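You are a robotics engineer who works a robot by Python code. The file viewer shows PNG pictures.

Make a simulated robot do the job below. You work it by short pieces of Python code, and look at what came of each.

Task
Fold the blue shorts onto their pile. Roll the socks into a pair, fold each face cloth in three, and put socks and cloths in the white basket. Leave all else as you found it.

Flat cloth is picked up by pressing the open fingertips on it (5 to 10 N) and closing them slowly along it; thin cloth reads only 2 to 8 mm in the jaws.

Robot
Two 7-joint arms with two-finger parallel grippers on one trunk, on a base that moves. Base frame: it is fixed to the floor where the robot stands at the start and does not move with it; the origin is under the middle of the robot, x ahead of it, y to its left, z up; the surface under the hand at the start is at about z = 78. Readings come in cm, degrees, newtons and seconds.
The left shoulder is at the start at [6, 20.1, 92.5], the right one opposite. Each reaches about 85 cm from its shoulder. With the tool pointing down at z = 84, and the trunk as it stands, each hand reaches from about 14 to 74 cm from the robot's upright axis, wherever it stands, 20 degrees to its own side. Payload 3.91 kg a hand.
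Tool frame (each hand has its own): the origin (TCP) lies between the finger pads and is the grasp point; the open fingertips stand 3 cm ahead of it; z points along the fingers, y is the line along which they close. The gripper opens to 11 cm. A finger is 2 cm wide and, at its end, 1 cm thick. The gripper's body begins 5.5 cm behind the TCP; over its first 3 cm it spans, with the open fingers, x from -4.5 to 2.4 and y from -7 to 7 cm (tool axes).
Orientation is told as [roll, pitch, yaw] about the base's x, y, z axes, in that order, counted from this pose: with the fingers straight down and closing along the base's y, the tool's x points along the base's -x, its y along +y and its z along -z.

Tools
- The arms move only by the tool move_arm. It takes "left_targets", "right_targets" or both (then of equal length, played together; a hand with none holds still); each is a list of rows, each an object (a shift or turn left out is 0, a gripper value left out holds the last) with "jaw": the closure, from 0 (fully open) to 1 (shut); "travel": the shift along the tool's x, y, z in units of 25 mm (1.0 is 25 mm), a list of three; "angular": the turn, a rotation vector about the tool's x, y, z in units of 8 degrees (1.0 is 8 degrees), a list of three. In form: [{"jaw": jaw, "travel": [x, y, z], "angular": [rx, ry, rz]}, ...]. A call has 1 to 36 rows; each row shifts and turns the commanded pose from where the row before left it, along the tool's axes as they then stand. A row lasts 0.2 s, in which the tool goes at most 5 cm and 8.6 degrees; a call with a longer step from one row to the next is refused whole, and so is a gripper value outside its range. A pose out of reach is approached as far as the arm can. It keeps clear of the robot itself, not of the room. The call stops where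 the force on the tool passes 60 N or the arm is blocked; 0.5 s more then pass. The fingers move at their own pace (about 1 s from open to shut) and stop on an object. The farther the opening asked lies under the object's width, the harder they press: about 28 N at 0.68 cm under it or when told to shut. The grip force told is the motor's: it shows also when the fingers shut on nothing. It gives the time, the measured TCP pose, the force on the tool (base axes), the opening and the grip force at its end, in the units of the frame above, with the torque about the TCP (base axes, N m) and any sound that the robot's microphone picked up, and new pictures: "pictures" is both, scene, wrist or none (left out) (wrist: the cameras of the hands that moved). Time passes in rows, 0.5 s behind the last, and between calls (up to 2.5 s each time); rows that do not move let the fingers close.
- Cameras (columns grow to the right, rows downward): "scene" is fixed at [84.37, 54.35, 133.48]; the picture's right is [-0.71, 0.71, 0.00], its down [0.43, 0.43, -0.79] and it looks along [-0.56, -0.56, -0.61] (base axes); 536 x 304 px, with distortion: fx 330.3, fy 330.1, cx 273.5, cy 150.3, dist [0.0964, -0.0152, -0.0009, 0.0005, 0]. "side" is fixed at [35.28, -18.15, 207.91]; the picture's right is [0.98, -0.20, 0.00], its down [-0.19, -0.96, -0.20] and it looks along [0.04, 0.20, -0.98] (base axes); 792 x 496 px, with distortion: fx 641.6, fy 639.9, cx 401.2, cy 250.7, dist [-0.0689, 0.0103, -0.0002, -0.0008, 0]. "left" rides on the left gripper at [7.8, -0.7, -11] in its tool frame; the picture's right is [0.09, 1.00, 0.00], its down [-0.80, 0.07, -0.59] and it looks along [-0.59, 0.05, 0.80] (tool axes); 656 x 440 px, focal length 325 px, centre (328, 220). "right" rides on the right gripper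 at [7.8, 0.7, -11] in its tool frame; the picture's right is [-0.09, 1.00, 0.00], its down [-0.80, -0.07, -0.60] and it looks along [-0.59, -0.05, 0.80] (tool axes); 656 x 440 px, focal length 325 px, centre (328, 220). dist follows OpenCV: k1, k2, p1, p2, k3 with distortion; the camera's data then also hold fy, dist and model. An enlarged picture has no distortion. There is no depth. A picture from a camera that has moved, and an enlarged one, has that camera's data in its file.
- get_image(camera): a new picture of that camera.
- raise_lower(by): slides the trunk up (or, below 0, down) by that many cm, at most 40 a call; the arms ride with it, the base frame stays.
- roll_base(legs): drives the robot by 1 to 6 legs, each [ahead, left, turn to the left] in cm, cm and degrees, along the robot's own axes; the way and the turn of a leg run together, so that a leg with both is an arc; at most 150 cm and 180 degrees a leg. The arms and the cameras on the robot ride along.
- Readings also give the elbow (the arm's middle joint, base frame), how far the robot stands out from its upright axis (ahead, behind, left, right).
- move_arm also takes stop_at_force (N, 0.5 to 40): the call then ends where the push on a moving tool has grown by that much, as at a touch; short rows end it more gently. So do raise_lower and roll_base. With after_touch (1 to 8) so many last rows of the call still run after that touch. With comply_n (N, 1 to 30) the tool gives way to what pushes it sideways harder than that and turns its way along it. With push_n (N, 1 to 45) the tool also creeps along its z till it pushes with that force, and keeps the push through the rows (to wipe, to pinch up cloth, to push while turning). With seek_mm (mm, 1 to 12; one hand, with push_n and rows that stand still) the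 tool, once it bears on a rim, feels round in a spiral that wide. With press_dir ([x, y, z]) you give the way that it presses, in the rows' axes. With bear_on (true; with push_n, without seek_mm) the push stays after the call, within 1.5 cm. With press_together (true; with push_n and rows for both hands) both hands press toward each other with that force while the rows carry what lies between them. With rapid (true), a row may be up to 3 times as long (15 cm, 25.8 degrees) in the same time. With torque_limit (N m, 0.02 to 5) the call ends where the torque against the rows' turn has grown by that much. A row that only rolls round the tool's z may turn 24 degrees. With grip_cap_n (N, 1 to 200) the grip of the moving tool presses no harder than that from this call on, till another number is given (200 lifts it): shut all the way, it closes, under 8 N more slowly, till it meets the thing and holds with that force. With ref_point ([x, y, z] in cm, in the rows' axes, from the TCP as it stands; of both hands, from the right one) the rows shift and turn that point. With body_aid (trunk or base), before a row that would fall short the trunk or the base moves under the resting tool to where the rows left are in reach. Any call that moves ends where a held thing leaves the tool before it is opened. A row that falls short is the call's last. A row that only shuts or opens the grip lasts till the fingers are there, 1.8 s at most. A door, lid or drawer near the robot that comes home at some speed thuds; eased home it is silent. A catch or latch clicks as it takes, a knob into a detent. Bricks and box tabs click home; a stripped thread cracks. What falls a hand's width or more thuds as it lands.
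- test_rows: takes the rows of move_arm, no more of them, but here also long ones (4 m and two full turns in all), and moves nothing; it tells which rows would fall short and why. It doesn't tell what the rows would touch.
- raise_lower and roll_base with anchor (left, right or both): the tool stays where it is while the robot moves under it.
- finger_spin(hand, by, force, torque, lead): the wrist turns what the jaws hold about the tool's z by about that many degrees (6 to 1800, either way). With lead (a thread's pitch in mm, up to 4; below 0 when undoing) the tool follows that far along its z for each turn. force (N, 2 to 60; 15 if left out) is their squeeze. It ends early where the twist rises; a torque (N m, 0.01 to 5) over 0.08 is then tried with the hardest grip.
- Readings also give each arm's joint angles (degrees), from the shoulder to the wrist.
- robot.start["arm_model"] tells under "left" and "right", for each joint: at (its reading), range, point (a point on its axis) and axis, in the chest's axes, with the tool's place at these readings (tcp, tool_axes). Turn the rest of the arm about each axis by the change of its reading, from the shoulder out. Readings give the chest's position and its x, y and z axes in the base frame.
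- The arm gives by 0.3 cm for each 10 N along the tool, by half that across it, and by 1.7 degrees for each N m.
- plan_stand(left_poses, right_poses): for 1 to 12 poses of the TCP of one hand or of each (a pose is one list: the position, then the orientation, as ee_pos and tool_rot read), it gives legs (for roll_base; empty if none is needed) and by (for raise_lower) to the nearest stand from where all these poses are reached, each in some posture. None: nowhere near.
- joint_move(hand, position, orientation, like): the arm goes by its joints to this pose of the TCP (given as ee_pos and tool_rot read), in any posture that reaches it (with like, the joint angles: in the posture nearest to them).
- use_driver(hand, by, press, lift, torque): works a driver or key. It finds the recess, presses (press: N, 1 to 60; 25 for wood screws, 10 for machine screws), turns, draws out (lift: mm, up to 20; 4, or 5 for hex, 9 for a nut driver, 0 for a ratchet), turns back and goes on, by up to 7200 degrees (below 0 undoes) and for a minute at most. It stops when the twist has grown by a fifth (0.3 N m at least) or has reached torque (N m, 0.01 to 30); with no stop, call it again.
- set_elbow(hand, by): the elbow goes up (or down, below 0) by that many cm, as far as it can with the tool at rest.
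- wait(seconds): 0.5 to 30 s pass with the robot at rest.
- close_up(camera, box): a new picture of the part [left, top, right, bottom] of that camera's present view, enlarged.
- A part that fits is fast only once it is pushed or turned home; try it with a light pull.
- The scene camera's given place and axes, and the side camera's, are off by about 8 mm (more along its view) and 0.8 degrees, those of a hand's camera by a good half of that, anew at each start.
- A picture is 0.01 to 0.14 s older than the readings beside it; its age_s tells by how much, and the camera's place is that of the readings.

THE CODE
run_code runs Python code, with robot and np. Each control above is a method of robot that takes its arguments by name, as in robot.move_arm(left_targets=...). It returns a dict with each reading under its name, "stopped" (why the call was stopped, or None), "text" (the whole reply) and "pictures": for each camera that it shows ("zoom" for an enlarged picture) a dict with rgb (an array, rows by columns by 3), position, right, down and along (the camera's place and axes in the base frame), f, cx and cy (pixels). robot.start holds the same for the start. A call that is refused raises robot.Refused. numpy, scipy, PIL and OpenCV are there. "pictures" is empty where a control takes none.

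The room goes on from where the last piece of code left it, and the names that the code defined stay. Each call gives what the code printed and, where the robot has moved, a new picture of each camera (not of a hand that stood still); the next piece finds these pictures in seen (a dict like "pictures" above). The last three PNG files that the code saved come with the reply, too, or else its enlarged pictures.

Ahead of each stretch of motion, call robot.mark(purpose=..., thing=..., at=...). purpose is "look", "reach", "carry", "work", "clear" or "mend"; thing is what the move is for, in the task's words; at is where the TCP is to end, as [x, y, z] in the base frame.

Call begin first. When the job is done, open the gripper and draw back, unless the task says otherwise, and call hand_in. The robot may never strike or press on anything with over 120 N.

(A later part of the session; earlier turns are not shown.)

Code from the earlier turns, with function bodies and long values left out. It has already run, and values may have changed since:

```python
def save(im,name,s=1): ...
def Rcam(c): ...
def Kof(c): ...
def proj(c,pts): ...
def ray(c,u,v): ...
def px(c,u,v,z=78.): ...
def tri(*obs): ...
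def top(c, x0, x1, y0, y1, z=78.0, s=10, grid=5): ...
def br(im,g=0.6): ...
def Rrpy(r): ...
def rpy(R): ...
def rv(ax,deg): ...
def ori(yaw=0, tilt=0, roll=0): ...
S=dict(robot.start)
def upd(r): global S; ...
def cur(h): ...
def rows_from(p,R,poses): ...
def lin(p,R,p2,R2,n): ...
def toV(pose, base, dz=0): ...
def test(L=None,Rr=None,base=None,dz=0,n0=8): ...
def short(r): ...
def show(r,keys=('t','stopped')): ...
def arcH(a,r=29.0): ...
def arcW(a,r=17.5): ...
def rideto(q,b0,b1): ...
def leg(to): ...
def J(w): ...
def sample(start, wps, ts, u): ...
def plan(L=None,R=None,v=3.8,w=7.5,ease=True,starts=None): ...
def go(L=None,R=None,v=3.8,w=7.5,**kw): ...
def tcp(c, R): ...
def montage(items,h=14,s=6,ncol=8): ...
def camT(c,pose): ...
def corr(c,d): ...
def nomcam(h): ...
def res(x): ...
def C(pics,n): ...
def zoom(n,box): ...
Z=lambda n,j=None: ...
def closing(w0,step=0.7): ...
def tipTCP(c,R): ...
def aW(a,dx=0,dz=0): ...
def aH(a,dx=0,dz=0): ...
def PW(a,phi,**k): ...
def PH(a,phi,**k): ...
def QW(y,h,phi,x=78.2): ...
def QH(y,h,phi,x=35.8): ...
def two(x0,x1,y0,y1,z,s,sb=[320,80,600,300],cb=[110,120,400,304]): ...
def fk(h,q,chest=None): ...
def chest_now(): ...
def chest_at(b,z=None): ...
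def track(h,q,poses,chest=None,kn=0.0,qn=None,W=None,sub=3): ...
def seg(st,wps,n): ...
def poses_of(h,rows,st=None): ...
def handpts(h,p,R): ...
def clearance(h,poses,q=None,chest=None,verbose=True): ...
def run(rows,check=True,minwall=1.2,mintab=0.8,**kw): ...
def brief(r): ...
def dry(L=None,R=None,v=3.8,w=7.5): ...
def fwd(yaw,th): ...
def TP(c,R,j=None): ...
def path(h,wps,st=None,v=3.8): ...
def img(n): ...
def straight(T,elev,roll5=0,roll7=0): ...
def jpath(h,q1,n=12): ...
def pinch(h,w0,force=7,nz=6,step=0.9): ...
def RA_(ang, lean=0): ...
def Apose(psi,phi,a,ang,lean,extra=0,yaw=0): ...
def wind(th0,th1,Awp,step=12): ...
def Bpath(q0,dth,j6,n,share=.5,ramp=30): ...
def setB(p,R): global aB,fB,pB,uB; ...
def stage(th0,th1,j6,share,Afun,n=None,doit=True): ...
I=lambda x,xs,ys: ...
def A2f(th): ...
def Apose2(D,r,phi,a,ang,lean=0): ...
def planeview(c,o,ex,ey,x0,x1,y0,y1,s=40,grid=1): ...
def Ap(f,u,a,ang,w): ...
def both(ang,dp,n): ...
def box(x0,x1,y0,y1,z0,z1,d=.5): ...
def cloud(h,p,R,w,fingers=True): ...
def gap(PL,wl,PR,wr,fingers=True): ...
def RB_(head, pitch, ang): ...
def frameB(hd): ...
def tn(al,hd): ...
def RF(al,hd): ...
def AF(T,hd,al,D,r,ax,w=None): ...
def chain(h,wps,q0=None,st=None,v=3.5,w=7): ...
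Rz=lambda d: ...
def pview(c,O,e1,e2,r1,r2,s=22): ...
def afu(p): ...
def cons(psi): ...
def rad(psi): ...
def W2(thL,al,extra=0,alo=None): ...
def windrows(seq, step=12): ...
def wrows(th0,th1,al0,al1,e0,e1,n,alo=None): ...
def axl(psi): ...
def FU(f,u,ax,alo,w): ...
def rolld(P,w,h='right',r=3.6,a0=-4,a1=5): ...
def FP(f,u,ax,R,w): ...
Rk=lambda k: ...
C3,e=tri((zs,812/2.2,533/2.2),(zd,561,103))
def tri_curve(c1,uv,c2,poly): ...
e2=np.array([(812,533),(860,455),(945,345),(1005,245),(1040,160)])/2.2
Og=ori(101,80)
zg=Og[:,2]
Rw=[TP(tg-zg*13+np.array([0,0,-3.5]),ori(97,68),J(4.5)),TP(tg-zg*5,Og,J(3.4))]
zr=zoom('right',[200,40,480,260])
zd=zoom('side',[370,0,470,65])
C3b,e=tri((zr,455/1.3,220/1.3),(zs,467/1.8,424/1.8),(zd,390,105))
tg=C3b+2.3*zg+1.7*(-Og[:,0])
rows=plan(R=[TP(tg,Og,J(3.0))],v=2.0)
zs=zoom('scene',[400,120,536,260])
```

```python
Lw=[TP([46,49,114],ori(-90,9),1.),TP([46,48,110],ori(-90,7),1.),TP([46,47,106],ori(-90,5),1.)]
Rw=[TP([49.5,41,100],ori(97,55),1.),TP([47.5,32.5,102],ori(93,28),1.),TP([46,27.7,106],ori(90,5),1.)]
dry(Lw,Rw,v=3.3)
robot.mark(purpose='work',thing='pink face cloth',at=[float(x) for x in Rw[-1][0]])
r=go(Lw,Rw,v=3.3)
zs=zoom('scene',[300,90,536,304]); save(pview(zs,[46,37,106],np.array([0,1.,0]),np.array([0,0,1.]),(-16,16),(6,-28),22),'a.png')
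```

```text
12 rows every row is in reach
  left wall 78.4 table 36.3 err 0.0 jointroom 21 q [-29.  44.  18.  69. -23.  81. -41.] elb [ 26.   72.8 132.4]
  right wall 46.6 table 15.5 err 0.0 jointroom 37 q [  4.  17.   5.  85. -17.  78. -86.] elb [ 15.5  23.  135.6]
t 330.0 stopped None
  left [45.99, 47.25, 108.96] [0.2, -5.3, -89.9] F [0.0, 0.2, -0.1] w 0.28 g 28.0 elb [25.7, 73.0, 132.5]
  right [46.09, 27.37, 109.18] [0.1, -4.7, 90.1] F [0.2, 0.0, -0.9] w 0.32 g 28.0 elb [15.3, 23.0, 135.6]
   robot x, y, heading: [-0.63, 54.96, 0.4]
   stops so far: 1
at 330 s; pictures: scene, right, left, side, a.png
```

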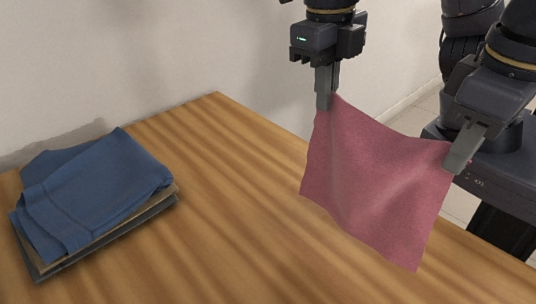

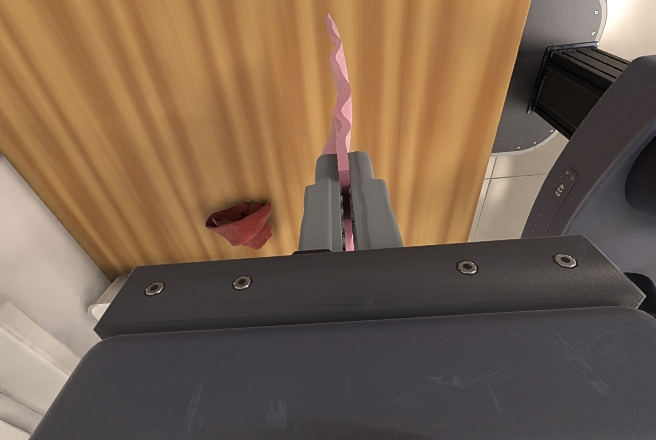

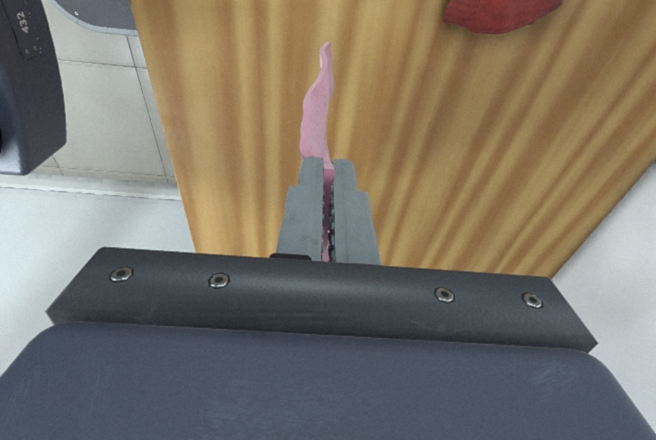

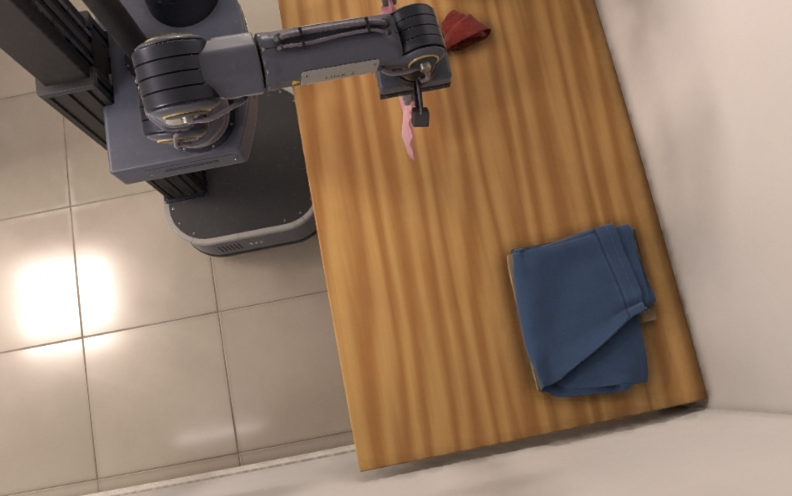

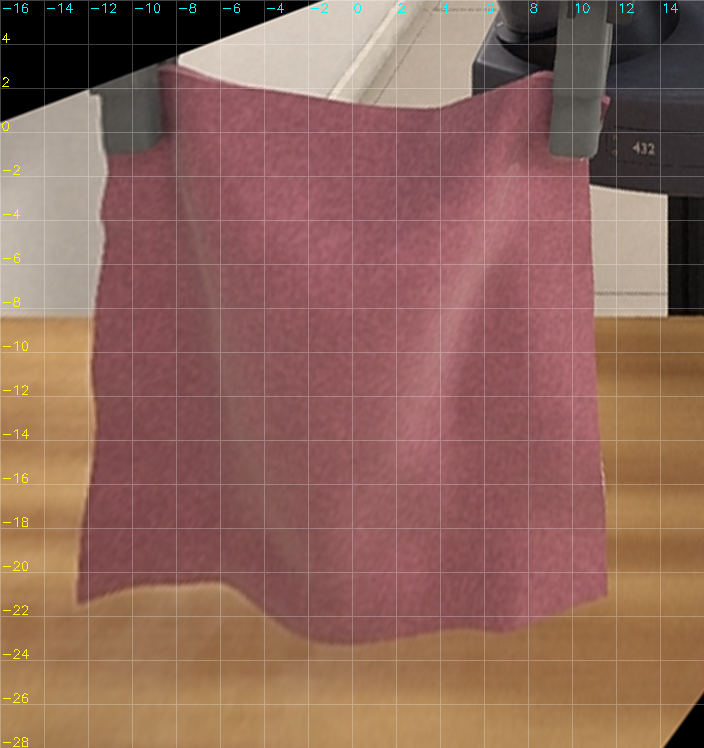

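```python
def both_(path,yR,yL,jaw=1.,ti=4):
    L=[TP([x,yL,z],rv([0,1,0],-th)@ori(-90,ti),jaw) for x,z,th in path]
    R=[TP([x,yR,z],rv([0,1,0],-th)@ori(90,ti),jaw) for x,z,th in path]
    return L,R
YR,YL=24.2,45.0
Lw,Rw=both_([(53,105,3),(58,102,8),(55.5,98,12),(47,89.7,15),(42,86,3)],YR,YL)
Lw[0]=(Lw[0][0]+np.array([0,.8,0]),*Lw[0][1:]); Rw[0]=(Rw[0][0]+np.array([0,1.1,0]),*Rw[0][1:])
dry(Lw,Rw,v=2.6)
robot.mark(purpose='work',thing='pink face cloth',at=[float(x) for x in Rw[-1][0]])
r=go(Lw,Rw,v=2.6)
X_,Y_,Z_=np.eye(3)
cr=img('right'); cl=img('left'); cs=img('scene')
save(np.hstack([pview(cr,[0,22.6,0],X_,Z_,(34,62),(92,76),20),pview(cl,[0,46.5,0],X_,Z_,(34,62),(92,76),20)]),'a.png')
save(top(zoom('scene',[230,170,500,304]),34,64,16,52,78.3,22),'b.png')
```

```text
15 rows every row is in reach
  left wall 76.0 table 15.9 err 0.0 jointroom 31 q [-30.  55.  11.  92. -33.  47. -27.] elb [ 29.4  68.4 128.6]
  right wall 48.1 table 15.9 err 0.0 jointroom 36 q [ 16.  26.   0. 110. -24.  39. -89.] elb [ 19.9  20.4 132.5]
t 336.5 stopped None
  left [41.73, 45.29, 89.09] [2.8, -3.7, -90.2] F [0.2, 0.1, -0.2] w 0.28 g 28.1 elb [29.0, 68.5, 128.8]
  right [41.74, 24.02, 88.95] [-3.1, -3.9, 90.2] F [0.0, -0.3, 0.0] w 0.32 g 28.0 elb [19.8, 20.9, 132.8]
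   robot x, y, heading: [-0.63, 54.96, 0.4]
   stops so far: 1
at 337 s; pictures: scene, right, left, side, a.png, b.png
```

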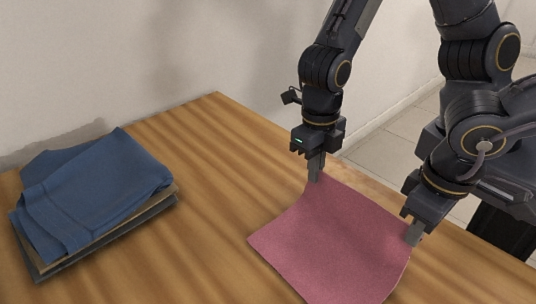

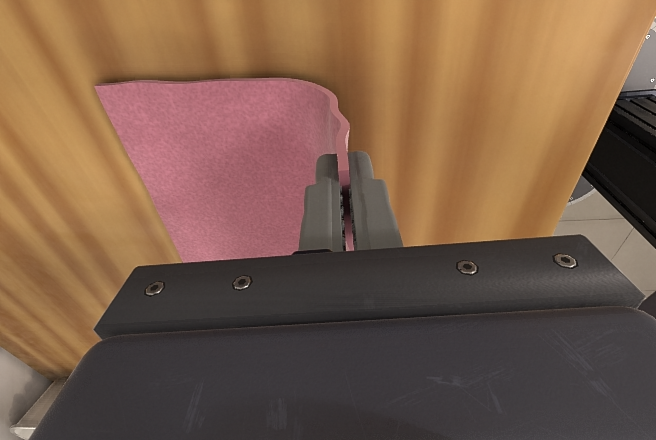

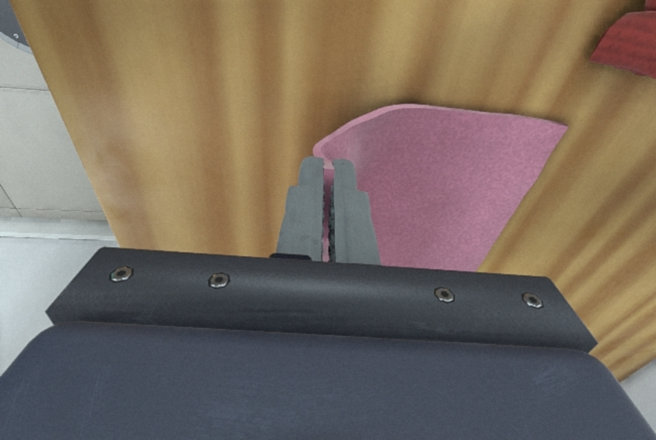

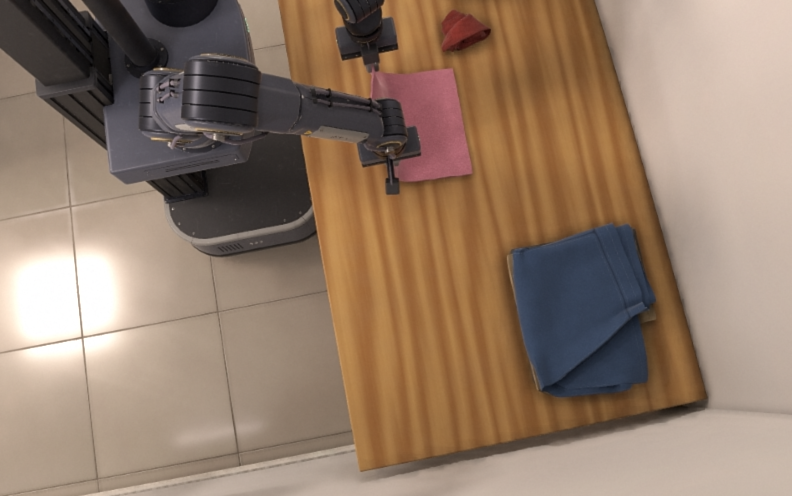

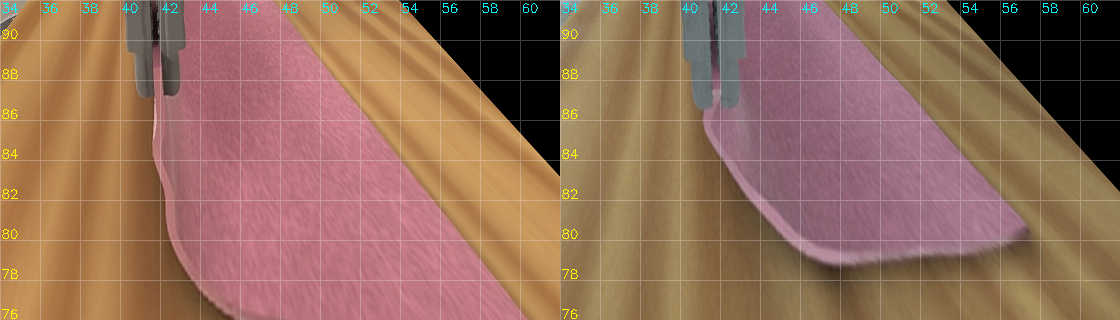

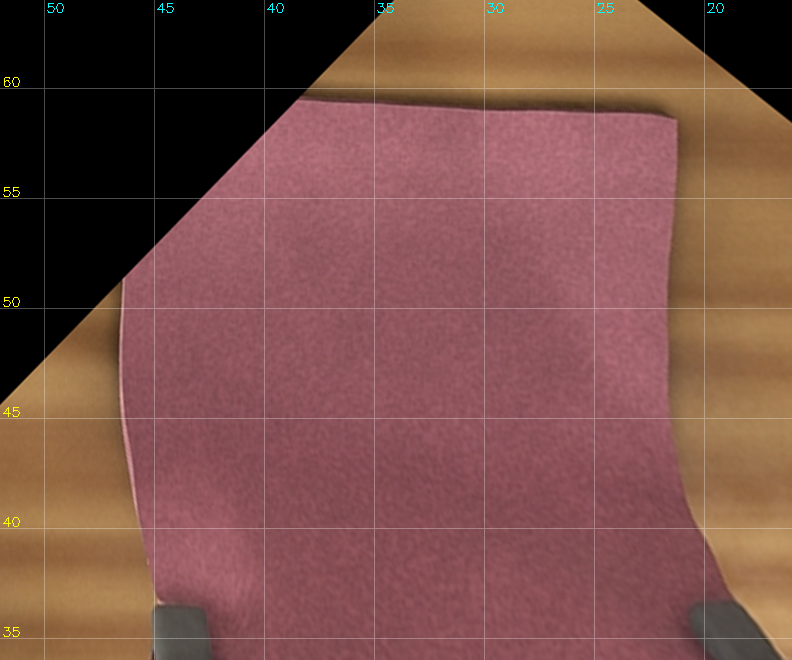

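```python
Lw,Rw=both_([(38.5,84.2,4),(36.8,82.9,0),(37.8,82.3,-15),(39.8,81.8,-30),(42,81.3,-40)],YR,YL)
dry(Lw,Rw,v=1.8,w=6)
r=go(Lw,Rw,v=1.8,w=6)
def prof(yr=21.6,yl=46.3,xr=(32,62)):
    global cr,cl
    cr=img('right'); cl=img('left')
    save(np.vstack([pview(cr,[0,yr,0],X_,Z_,xr,(88,76),30),pview(cl,[0,yl,0],X_,Z_,xr,(88,76),30)]),'a.png')
prof()
save(top(zoom('side',[350,40,500,200]),34,64,16,52,78.3,22),'b.png')
```

```text
11 rows every row is in reach
  left wall 76.0 table 5.2 err 0.0 jointroom 24 q [-16.  83.  21.  50. -14.  91. -48.] elb [ 37.8  67.3 112.5]
  right wall 48.1 table 5.2 err 0.0 jointroom 26 q [ 12.  59.  -4.  70. -18.  89. -90.] elb [ 33.7  22.8 119.9]
t 339.2 stopped None
  left [43.88, 45.2, 83.56] [-40.0, -3.0, -87.5] F [-2.3, -0.8, 0.6] w 0.28 g 28.2 elb [37.6, 67.4, 112.7]
  right [43.95, 24.07, 83.55] [39.9, -3.4, 87.3] F [-0.1, -0.5, 0.0] w 0.28 g 28.6 elb [33.5, 22.7, 120.2]
   robot x, y, heading: [-0.63, 54.96, 0.4]
   stops so far: 1
at 339 s; pictures: scene, right, left, side, a.png, b.png
```

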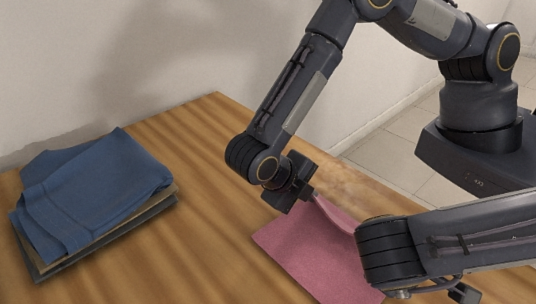

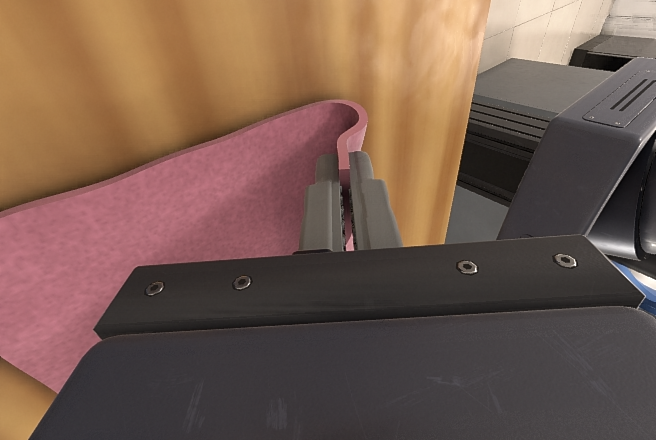

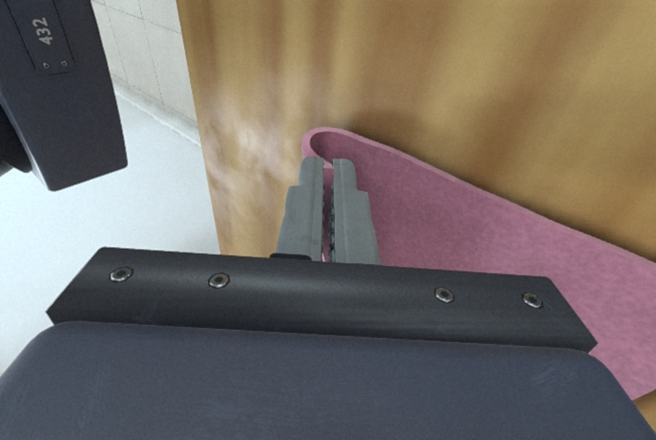

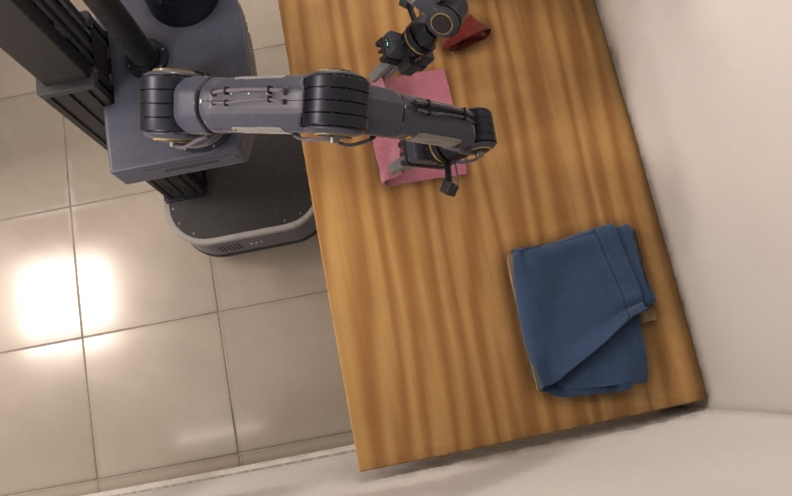

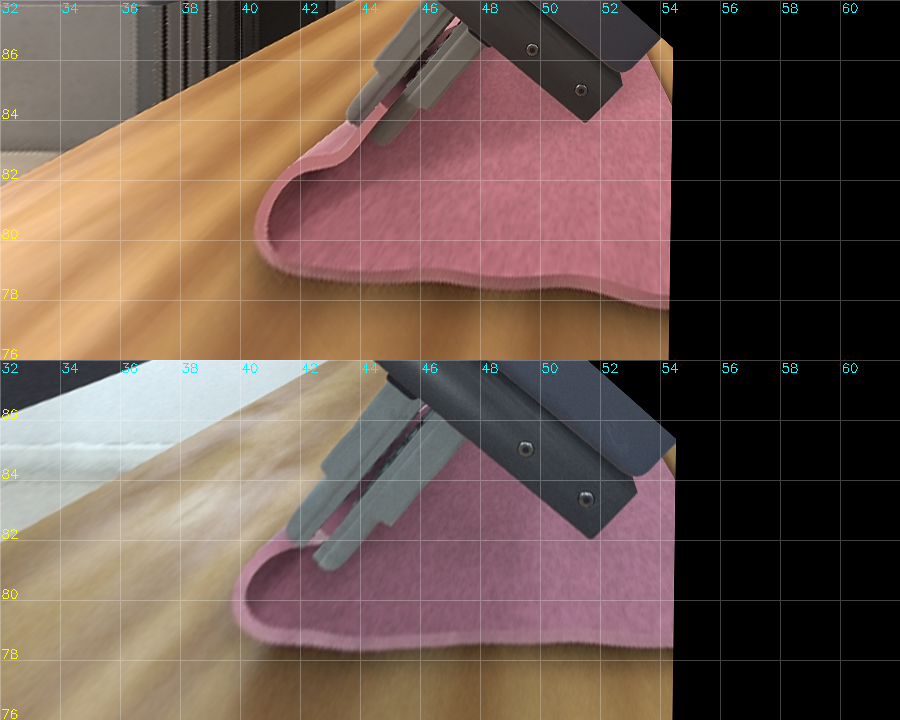

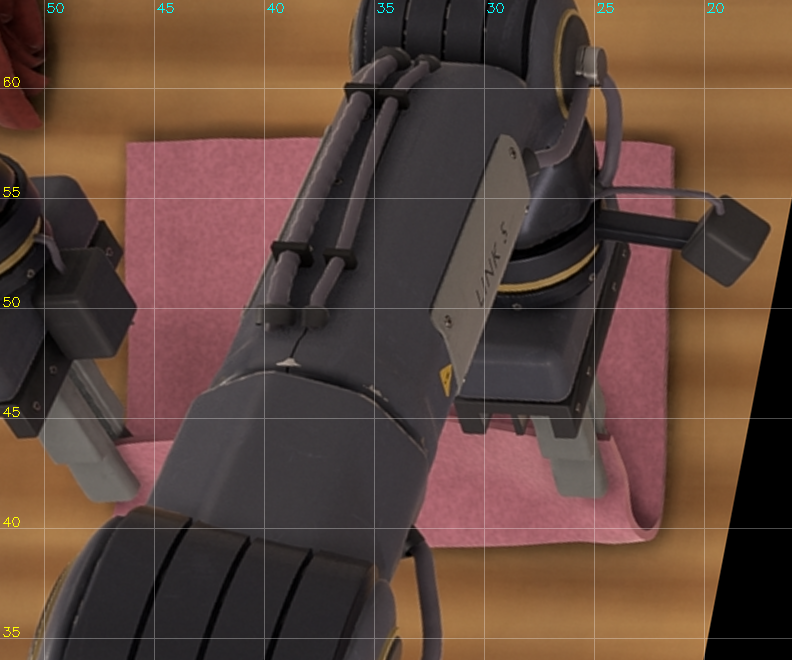

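```python
YR=22.9
Lw,Rw=both_([(44,80.6,-44),(45.2,79.6,-45)],YR,YL)
Rw[0]=(Rw[0][0]+np.array([0,.4,0]),*Rw[0][1:])
r=go(Lw,Rw,v=1.2,w=6)
print(S['left_wrist_force'],S['right_wrist_force'])
prof(xr=(36,56))
save(top(zoom('side',[350,40,500,200]),34,64,16,52,78.3,22),'b.png')
```

```text
t 340.7 stopped None
  left [47.41, 45.17, 81.69] [-45.1, -3.1, -87.1] F [-2.6, -3.3, 0.7] w 0.28 g 27.9 elb [37.4, 64.1, 105.9]
  right [47.44, 22.72, 81.7] [45.2, -2.6, 87.3] F [0.0, 2.1, -0.2] w 0.28 g 28.4 elb [36.2, 23.6, 114.3]
   robot x, y, heading: [-0.63, 54.96, 0.4]
   stops so far: 1
[-2.6, -3.3, 0.7] [0.0, 2.1, -0.2]
at 341 s; pictures: scene, right, left, side, a.png, b.png
```

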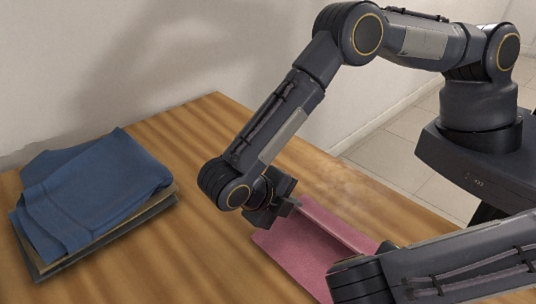

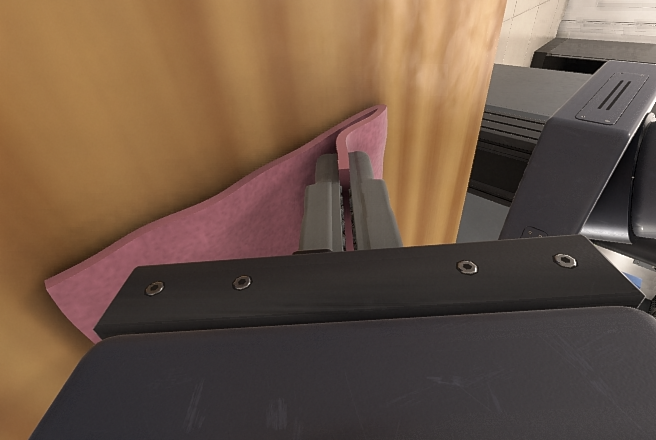

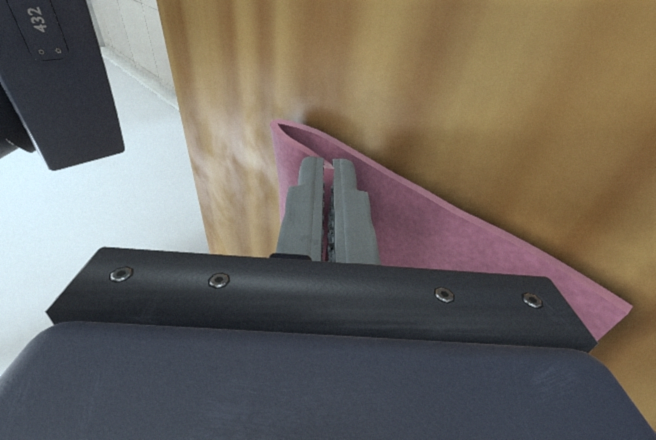

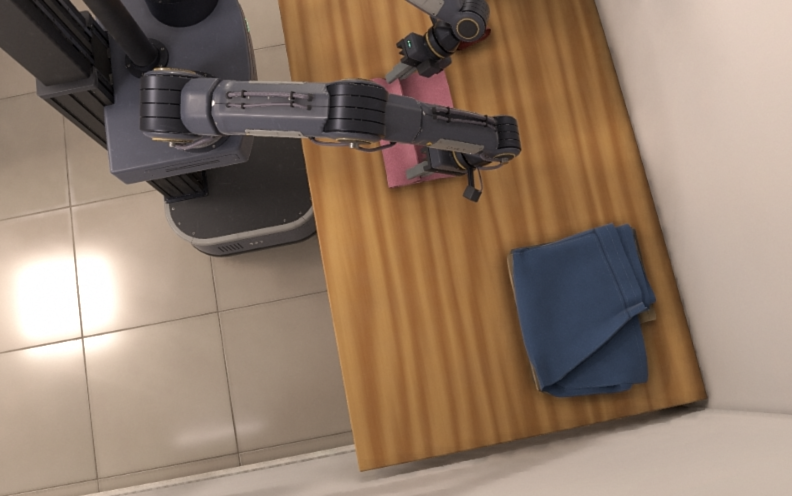

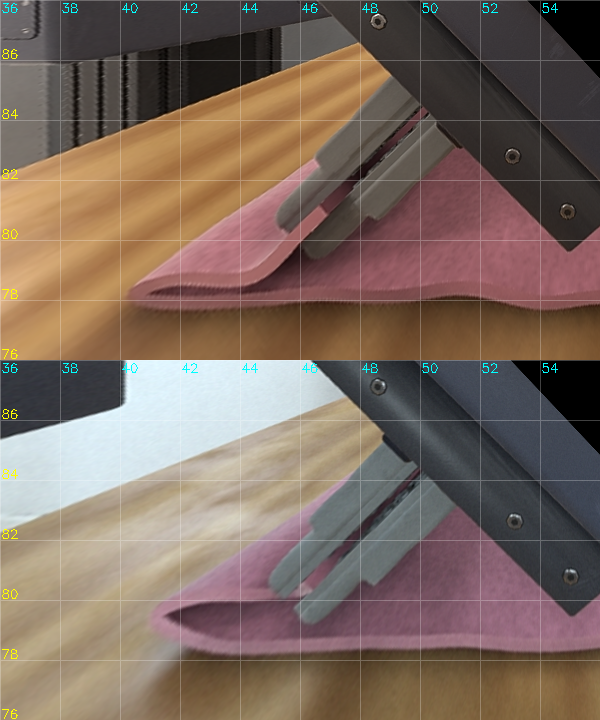

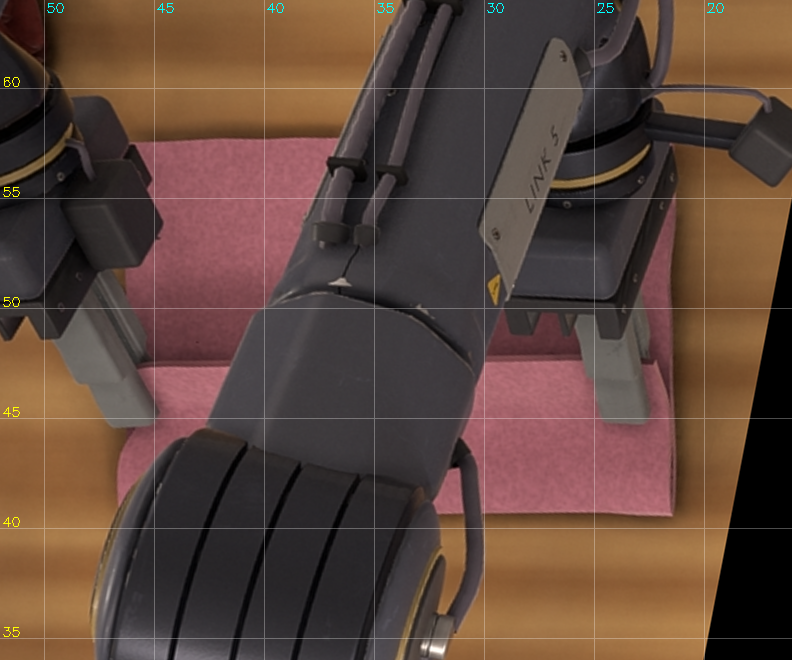

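```python
robot.mark(purpose='clear',thing='pink face cloth',at=[50.,23.,85.])
Lw,Rw=both_([(45.1,80.1,-45)],YR,YL,J(1.9))
r=run({'left':rows_from(*cur('left'),Lw)+Z(2,J(1.9)),'right':rows_from(*cur('right'),Rw)+Z(2,J(1.9))})
L1,R1=both_([(48.5,82.0,-40)],YR,YL,J(2.2))
L2,R2=both_([(52.5,83.5,-22)],23.1,44.7,J(3.0),2)
L3,R3=both_([(55.9,81.0,-3)],23.3,44.5,J(3.6),0)
robot.mark(purpose='reach',thing='pink face cloth',at=[float(x) for x in R3[-1][0]])
r=go(L1+L2+L3,R1+R2+R3,v=2.5)
prof(xr=(38,62))
save(top(zoom('side',[350,40,500,200]),34,64,16,52,78.3,22),'b.png')
```

```text
t 341.5 stopped None
  left [47.27, 45.2, 82.23] [-45.4, -2.6, -87.2] F [-2.4, -0.8, 0.5] w 1.89 g 0.0 elb [37.4, 64.1, 106.29]
  right [47.19, 22.61, 82.19] [45.3, -2.7, 87.3] F [0.4, -0.5, 0.1] w 1.89 g 0.1 elb [36.0, 23.5, 114.9]
   robot x, y, heading: [-0.63, 54.96, 0.4]
   stops so far: 1
t 343.5 stopped None
  left [56.01, 44.55, 84.07] [-2.8, 0.0, -90.2] F [-0.1, 0.0, 0.1] w 3.5 g 0.0 elb [35.5, 64.3, 116.6]
  right [56.06, 23.32, 84.09] [2.9, -0.2, 90.0] F [-0.5, -0.4, -0.3] w 3.46 g 0.0 elb [31.7, 22.9, 123.3]
   robot x, y, heading: [-0.62, 54.96, 0.4]
   stops so far: 1
at 343 s; pictures: scene, right, left, side, a.png, b.png
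```

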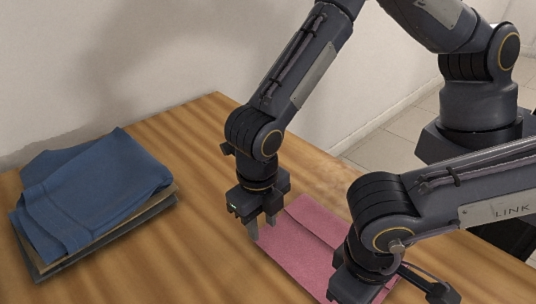

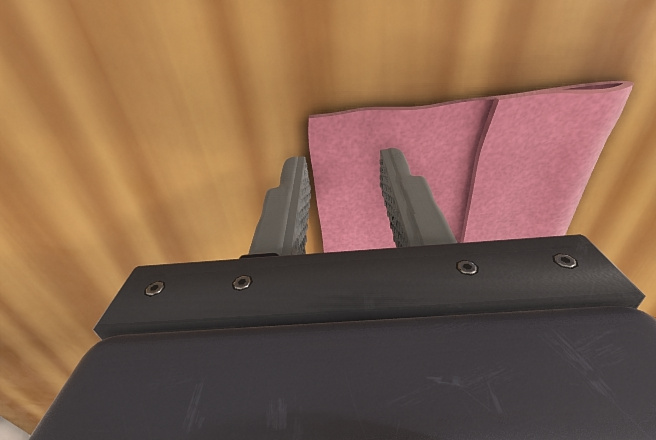

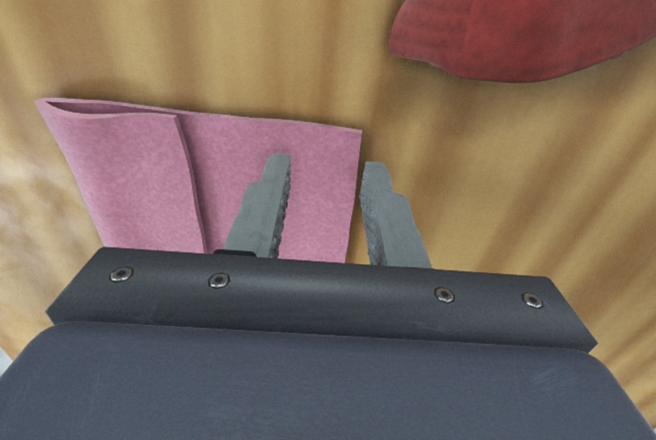

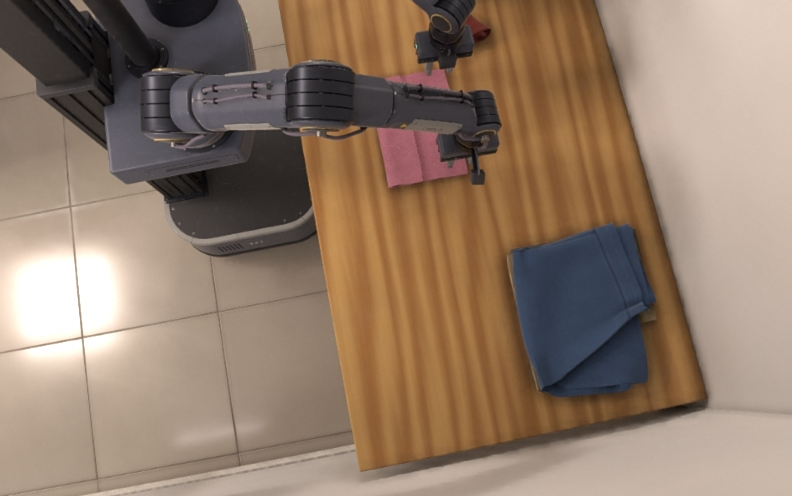

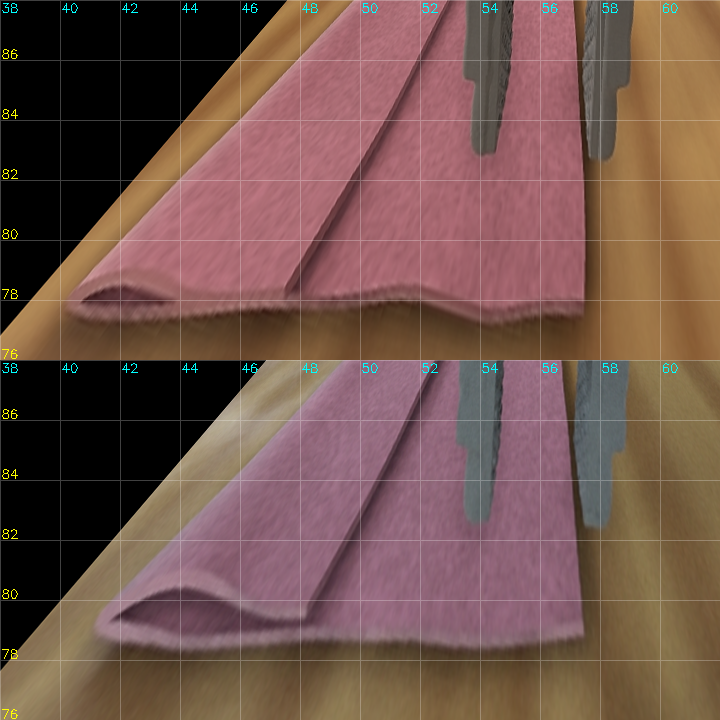

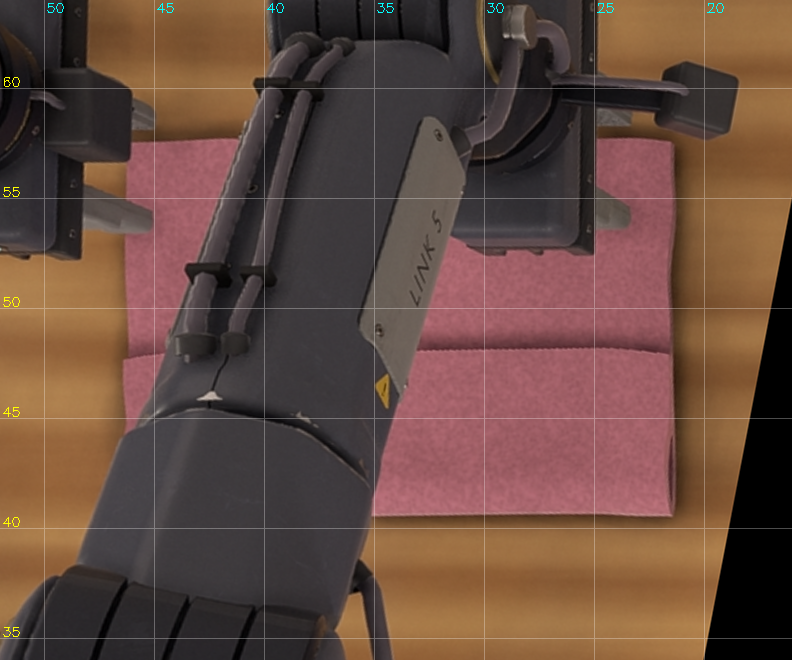

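```python
L3,R3=both_([(56.15,78.9,-3)],23.3,44.5,J(3.5),0)
r=go(L3,R3,v=1.5)
cl_=Z(5)+[dict(travel=[0,0,0],angular=[0,0,0],jaw=J(w)) for w in (2.9,2.3,1.7)]+Z(2,1.0)
r=run({'left':cl_,'right':[dict(q) for q in cl_]},push_n=6)
prof(xr=(38,62))
save(np.hstack([br(zoom('right',[250,90,440,230]),.8)['rgb'] if isinstance(br(cr,.8),dict) else br(zoom('right',[250,90,440,230]),.8), br(zoom('left',[230,100,420,240]),.8)['rgb'] if isinstance(br(cr,.8),dict) else br(zoom('left',[230,100,420,240]),.8)]),'b.png')
```

```text
t 344.5 stopped None
  left [56.28, 44.47, 81.79] [-3.0, 0.0, -89.7] F [-0.2, 0.1, 0.2] w 3.5 g 0.1 elb [35.9, 63.8, 114.9]
  right [56.22, 23.26, 81.89] [3.0, -0.2, 90.0] F [0.0, -0.5, 0.1] w 3.46 g 0.0 elb [32.5, 22.8, 122.0]
   robot x, y, heading: [-0.62, 54.96, 0.4]
   stops so far: 1
t 351.8 stopped None
  left [56.19, 44.46, 81.35] [-3.1, -0.1, -89.7] F [-1.4, 0.6, 6.4] w 0.63 g 3.5 elb [36.0, 63.8, 114.6]
  right [56.16, 23.27, 81.35] [3.0, -0.2, 89.7] F [-1.1, -0.1, 4.5] w 0.45 g 27.5 elb [32.8, 22.8, 121.61]
   robot x, y, heading: [-0.63, 54.96, 0.4]
   stops so far: 1
at 352 s; pictures: scene, right, left, side, a.png, b.png
```

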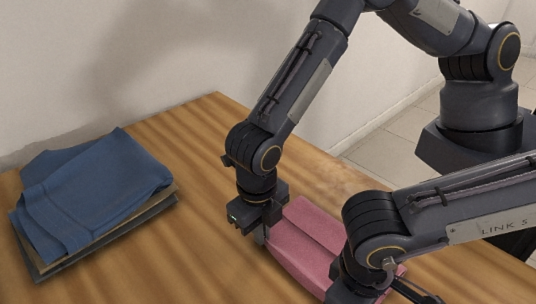

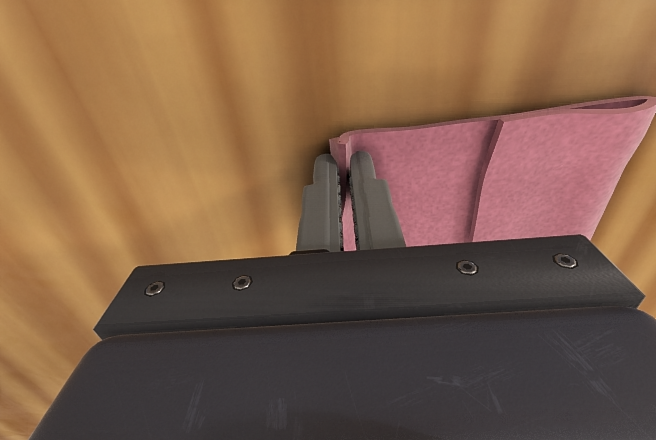

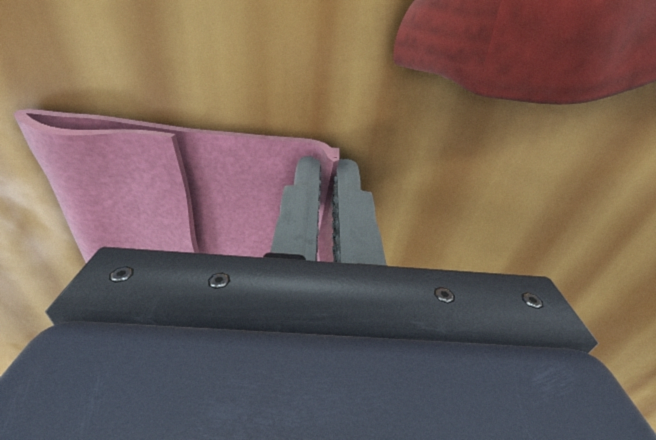

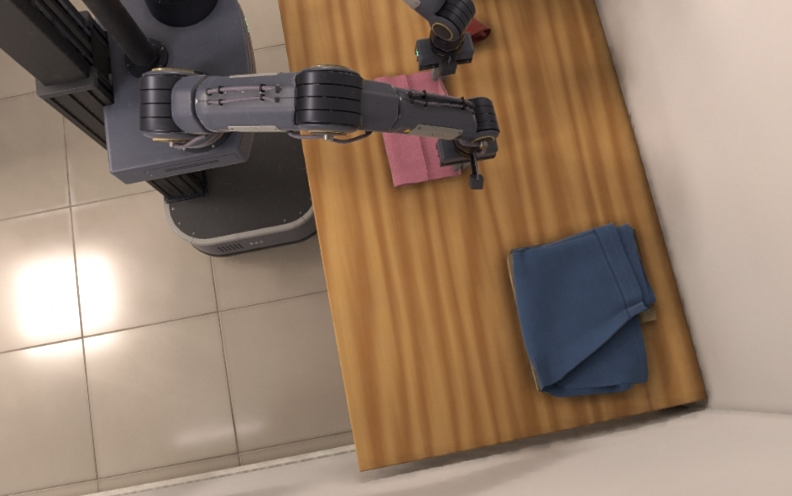

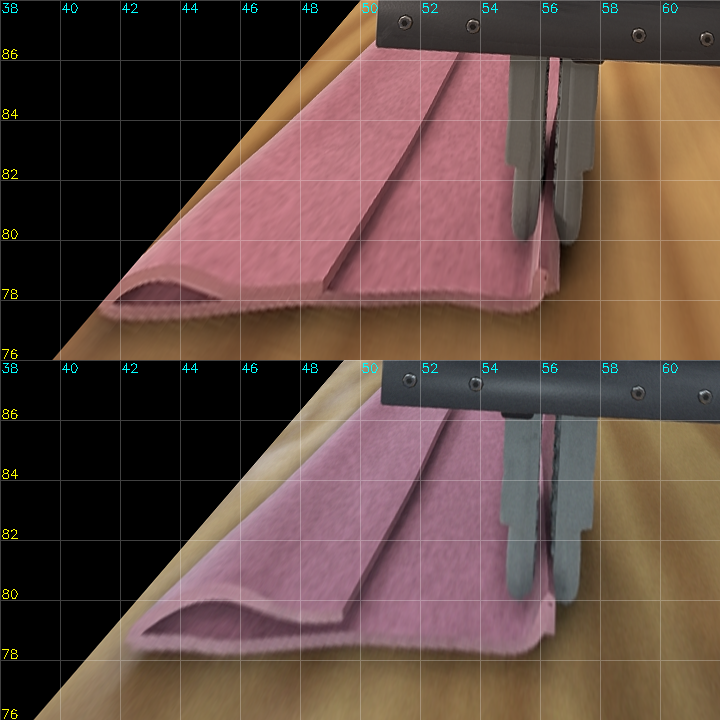

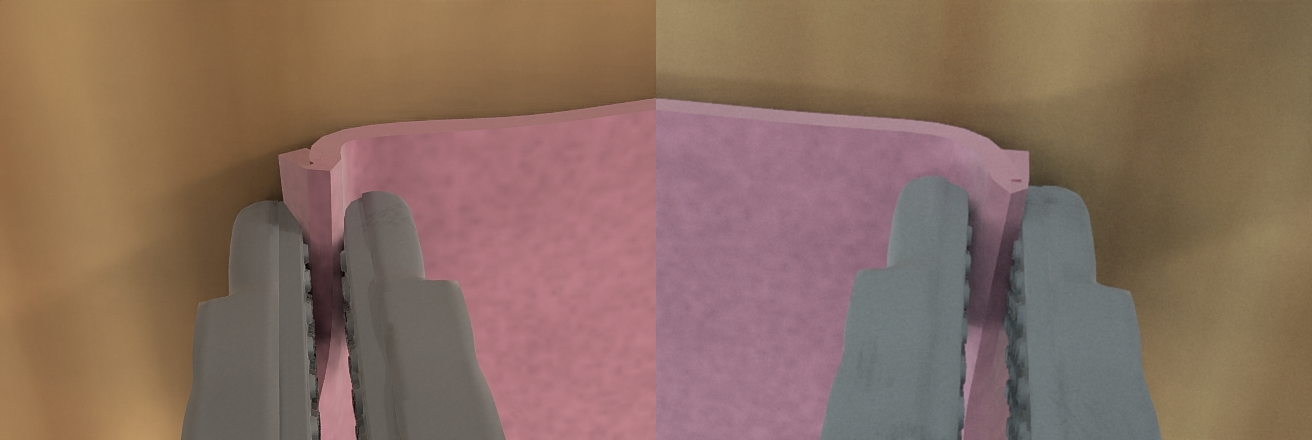

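```python
Lw,Rw=both_([(54.6,81,8),(51.5,82.8,23),(48,82.4,37),(45.9,80.9,44),(45.0,79.95,45)],23.25,44.5,1.,0)
dry(Lw,Rw,v=1.8,w=6)
robot.mark(purpose='work',thing='pink face cloth',at=[float(x) for x in Rw[-1][0]])
r=go(Lw,Rw,v=1.8,w=6)
prof(xr=(36,56))
save(top(zoom('side',[350,40,500,200]),34,64,16,52,78.8,22),'b.png')
```

```text
11 rows every row is in reach
  left wall 72.8 table 3.0 err 0.0 jointroom 30 q [-89.  88. -49. 106. -50.  -2.  33.] elb [  6.   43.7 118.2]
  right wall 48.2 table 3.0 err 0.0 jointroom 21 q [  6.  44. -29. 131. -28. -46. -88.] elb [ 28.7  24.1 127.8]
t 354.8 stopped None
  left [42.9, 44.53, 81.72] [44.9, 0.0, -90.0] F [1.5, -0.7, 0.5] w 0.42 g 27.9 elb [5.9, 43.8, 118.0]
  right [42.9, 23.23, 81.82] [-44.8, 0.3, 90.2] F [0.3, 0.2, 0.3] w 0.42 g 27.4 elb [28.9, 24.6, 127.6]
   robot x, y, heading: [-0.62, 54.96, 0.4]
   stops so far: 1
at 355 s; pictures: scene, right, left, side, a.png, b.png
```

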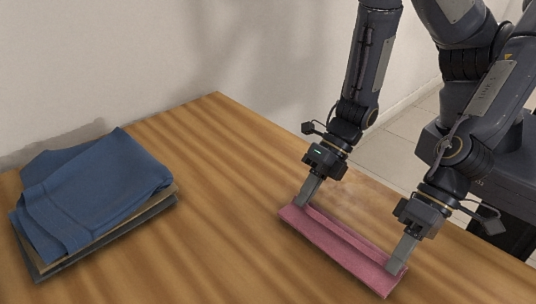

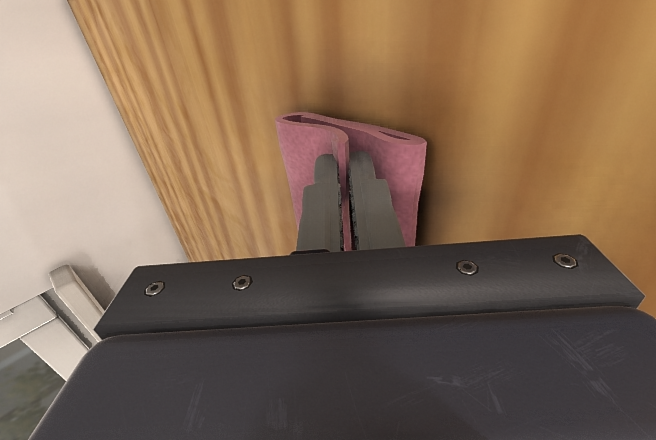

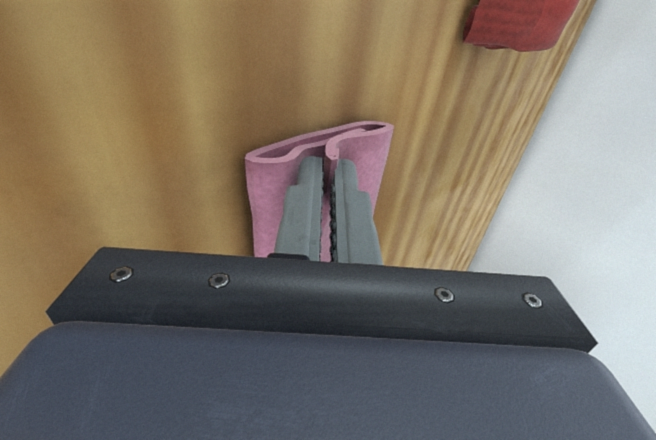

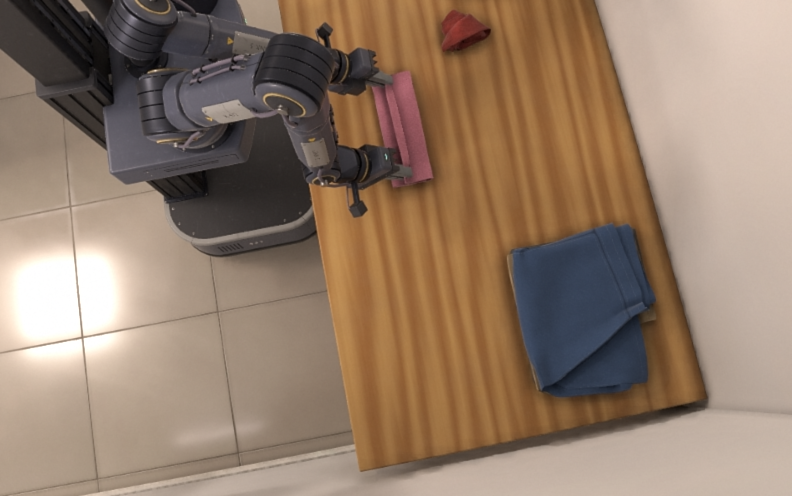

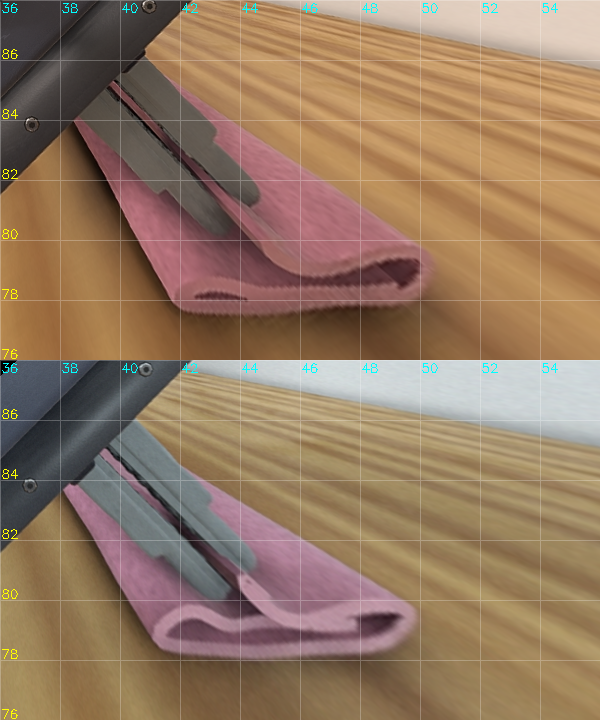

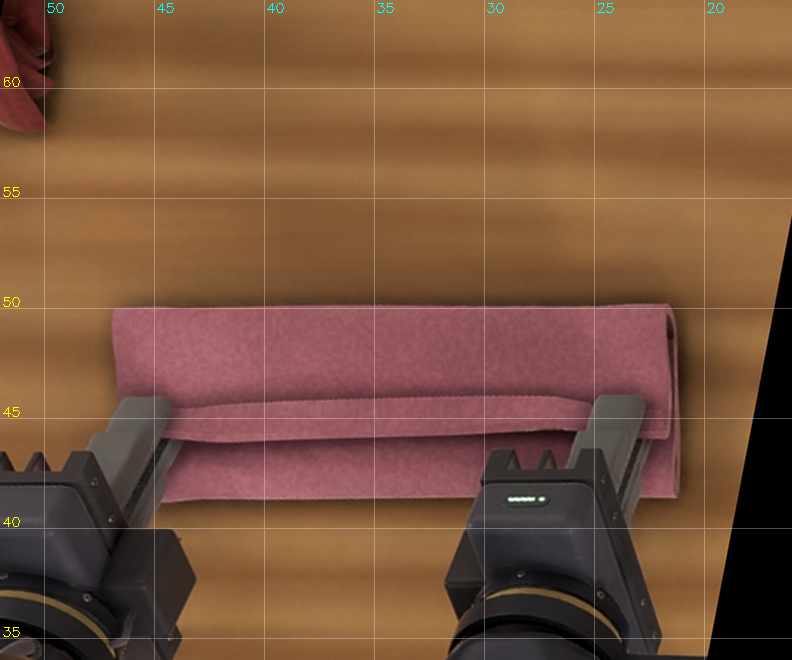

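```python
print(S['left_joint angles'],S['right_joint angles'])
Lw,Rw=both_([(44.9,80.5,45)],23.25,44.5,J(2.2),0)
robot.mark(purpose='clear',thing='pink face cloth',at=[float(x) for x in Rw[-1][0]])
r=run({'left':rows_from(*cur('left'),Lw)+Z(2,J(2.2)),'right':rows_from(*cur('right'),Rw)+Z(2,J(2.2))})
prof(xr=(36,56))
save(top(zoom('side',[350,40,500,200]),34,64,16,52,78.8,22),'b.png')
```

```text
[-89.6, 88.4, -48.7, 106.0, -49.4, -2.0, 32.9] [5.3, 43.8, -30.1, 131.1, -27.9, -46.0, -87.6]
t 355.4 stopped None
  left [42.74, 44.52, 82.59] [45.3, 0.1, -90.1] F [2.0, -0.3, -1.0] w 2.2 g 0.0 elb [5.5, 44.1, 118.7]
  right [42.83, 23.21, 82.59] [-45.1, -0.1, 90.2] F [-0.2, -0.5, -0.2] w 2.24 g 0.2 elb [28.2, 24.4, 128.4]
   robot x, y, heading: [-0.63, 54.96, 0.4]
   stops so far: 1
at 356 s; pictures: scene, right, left, side, a.png, b.png
```

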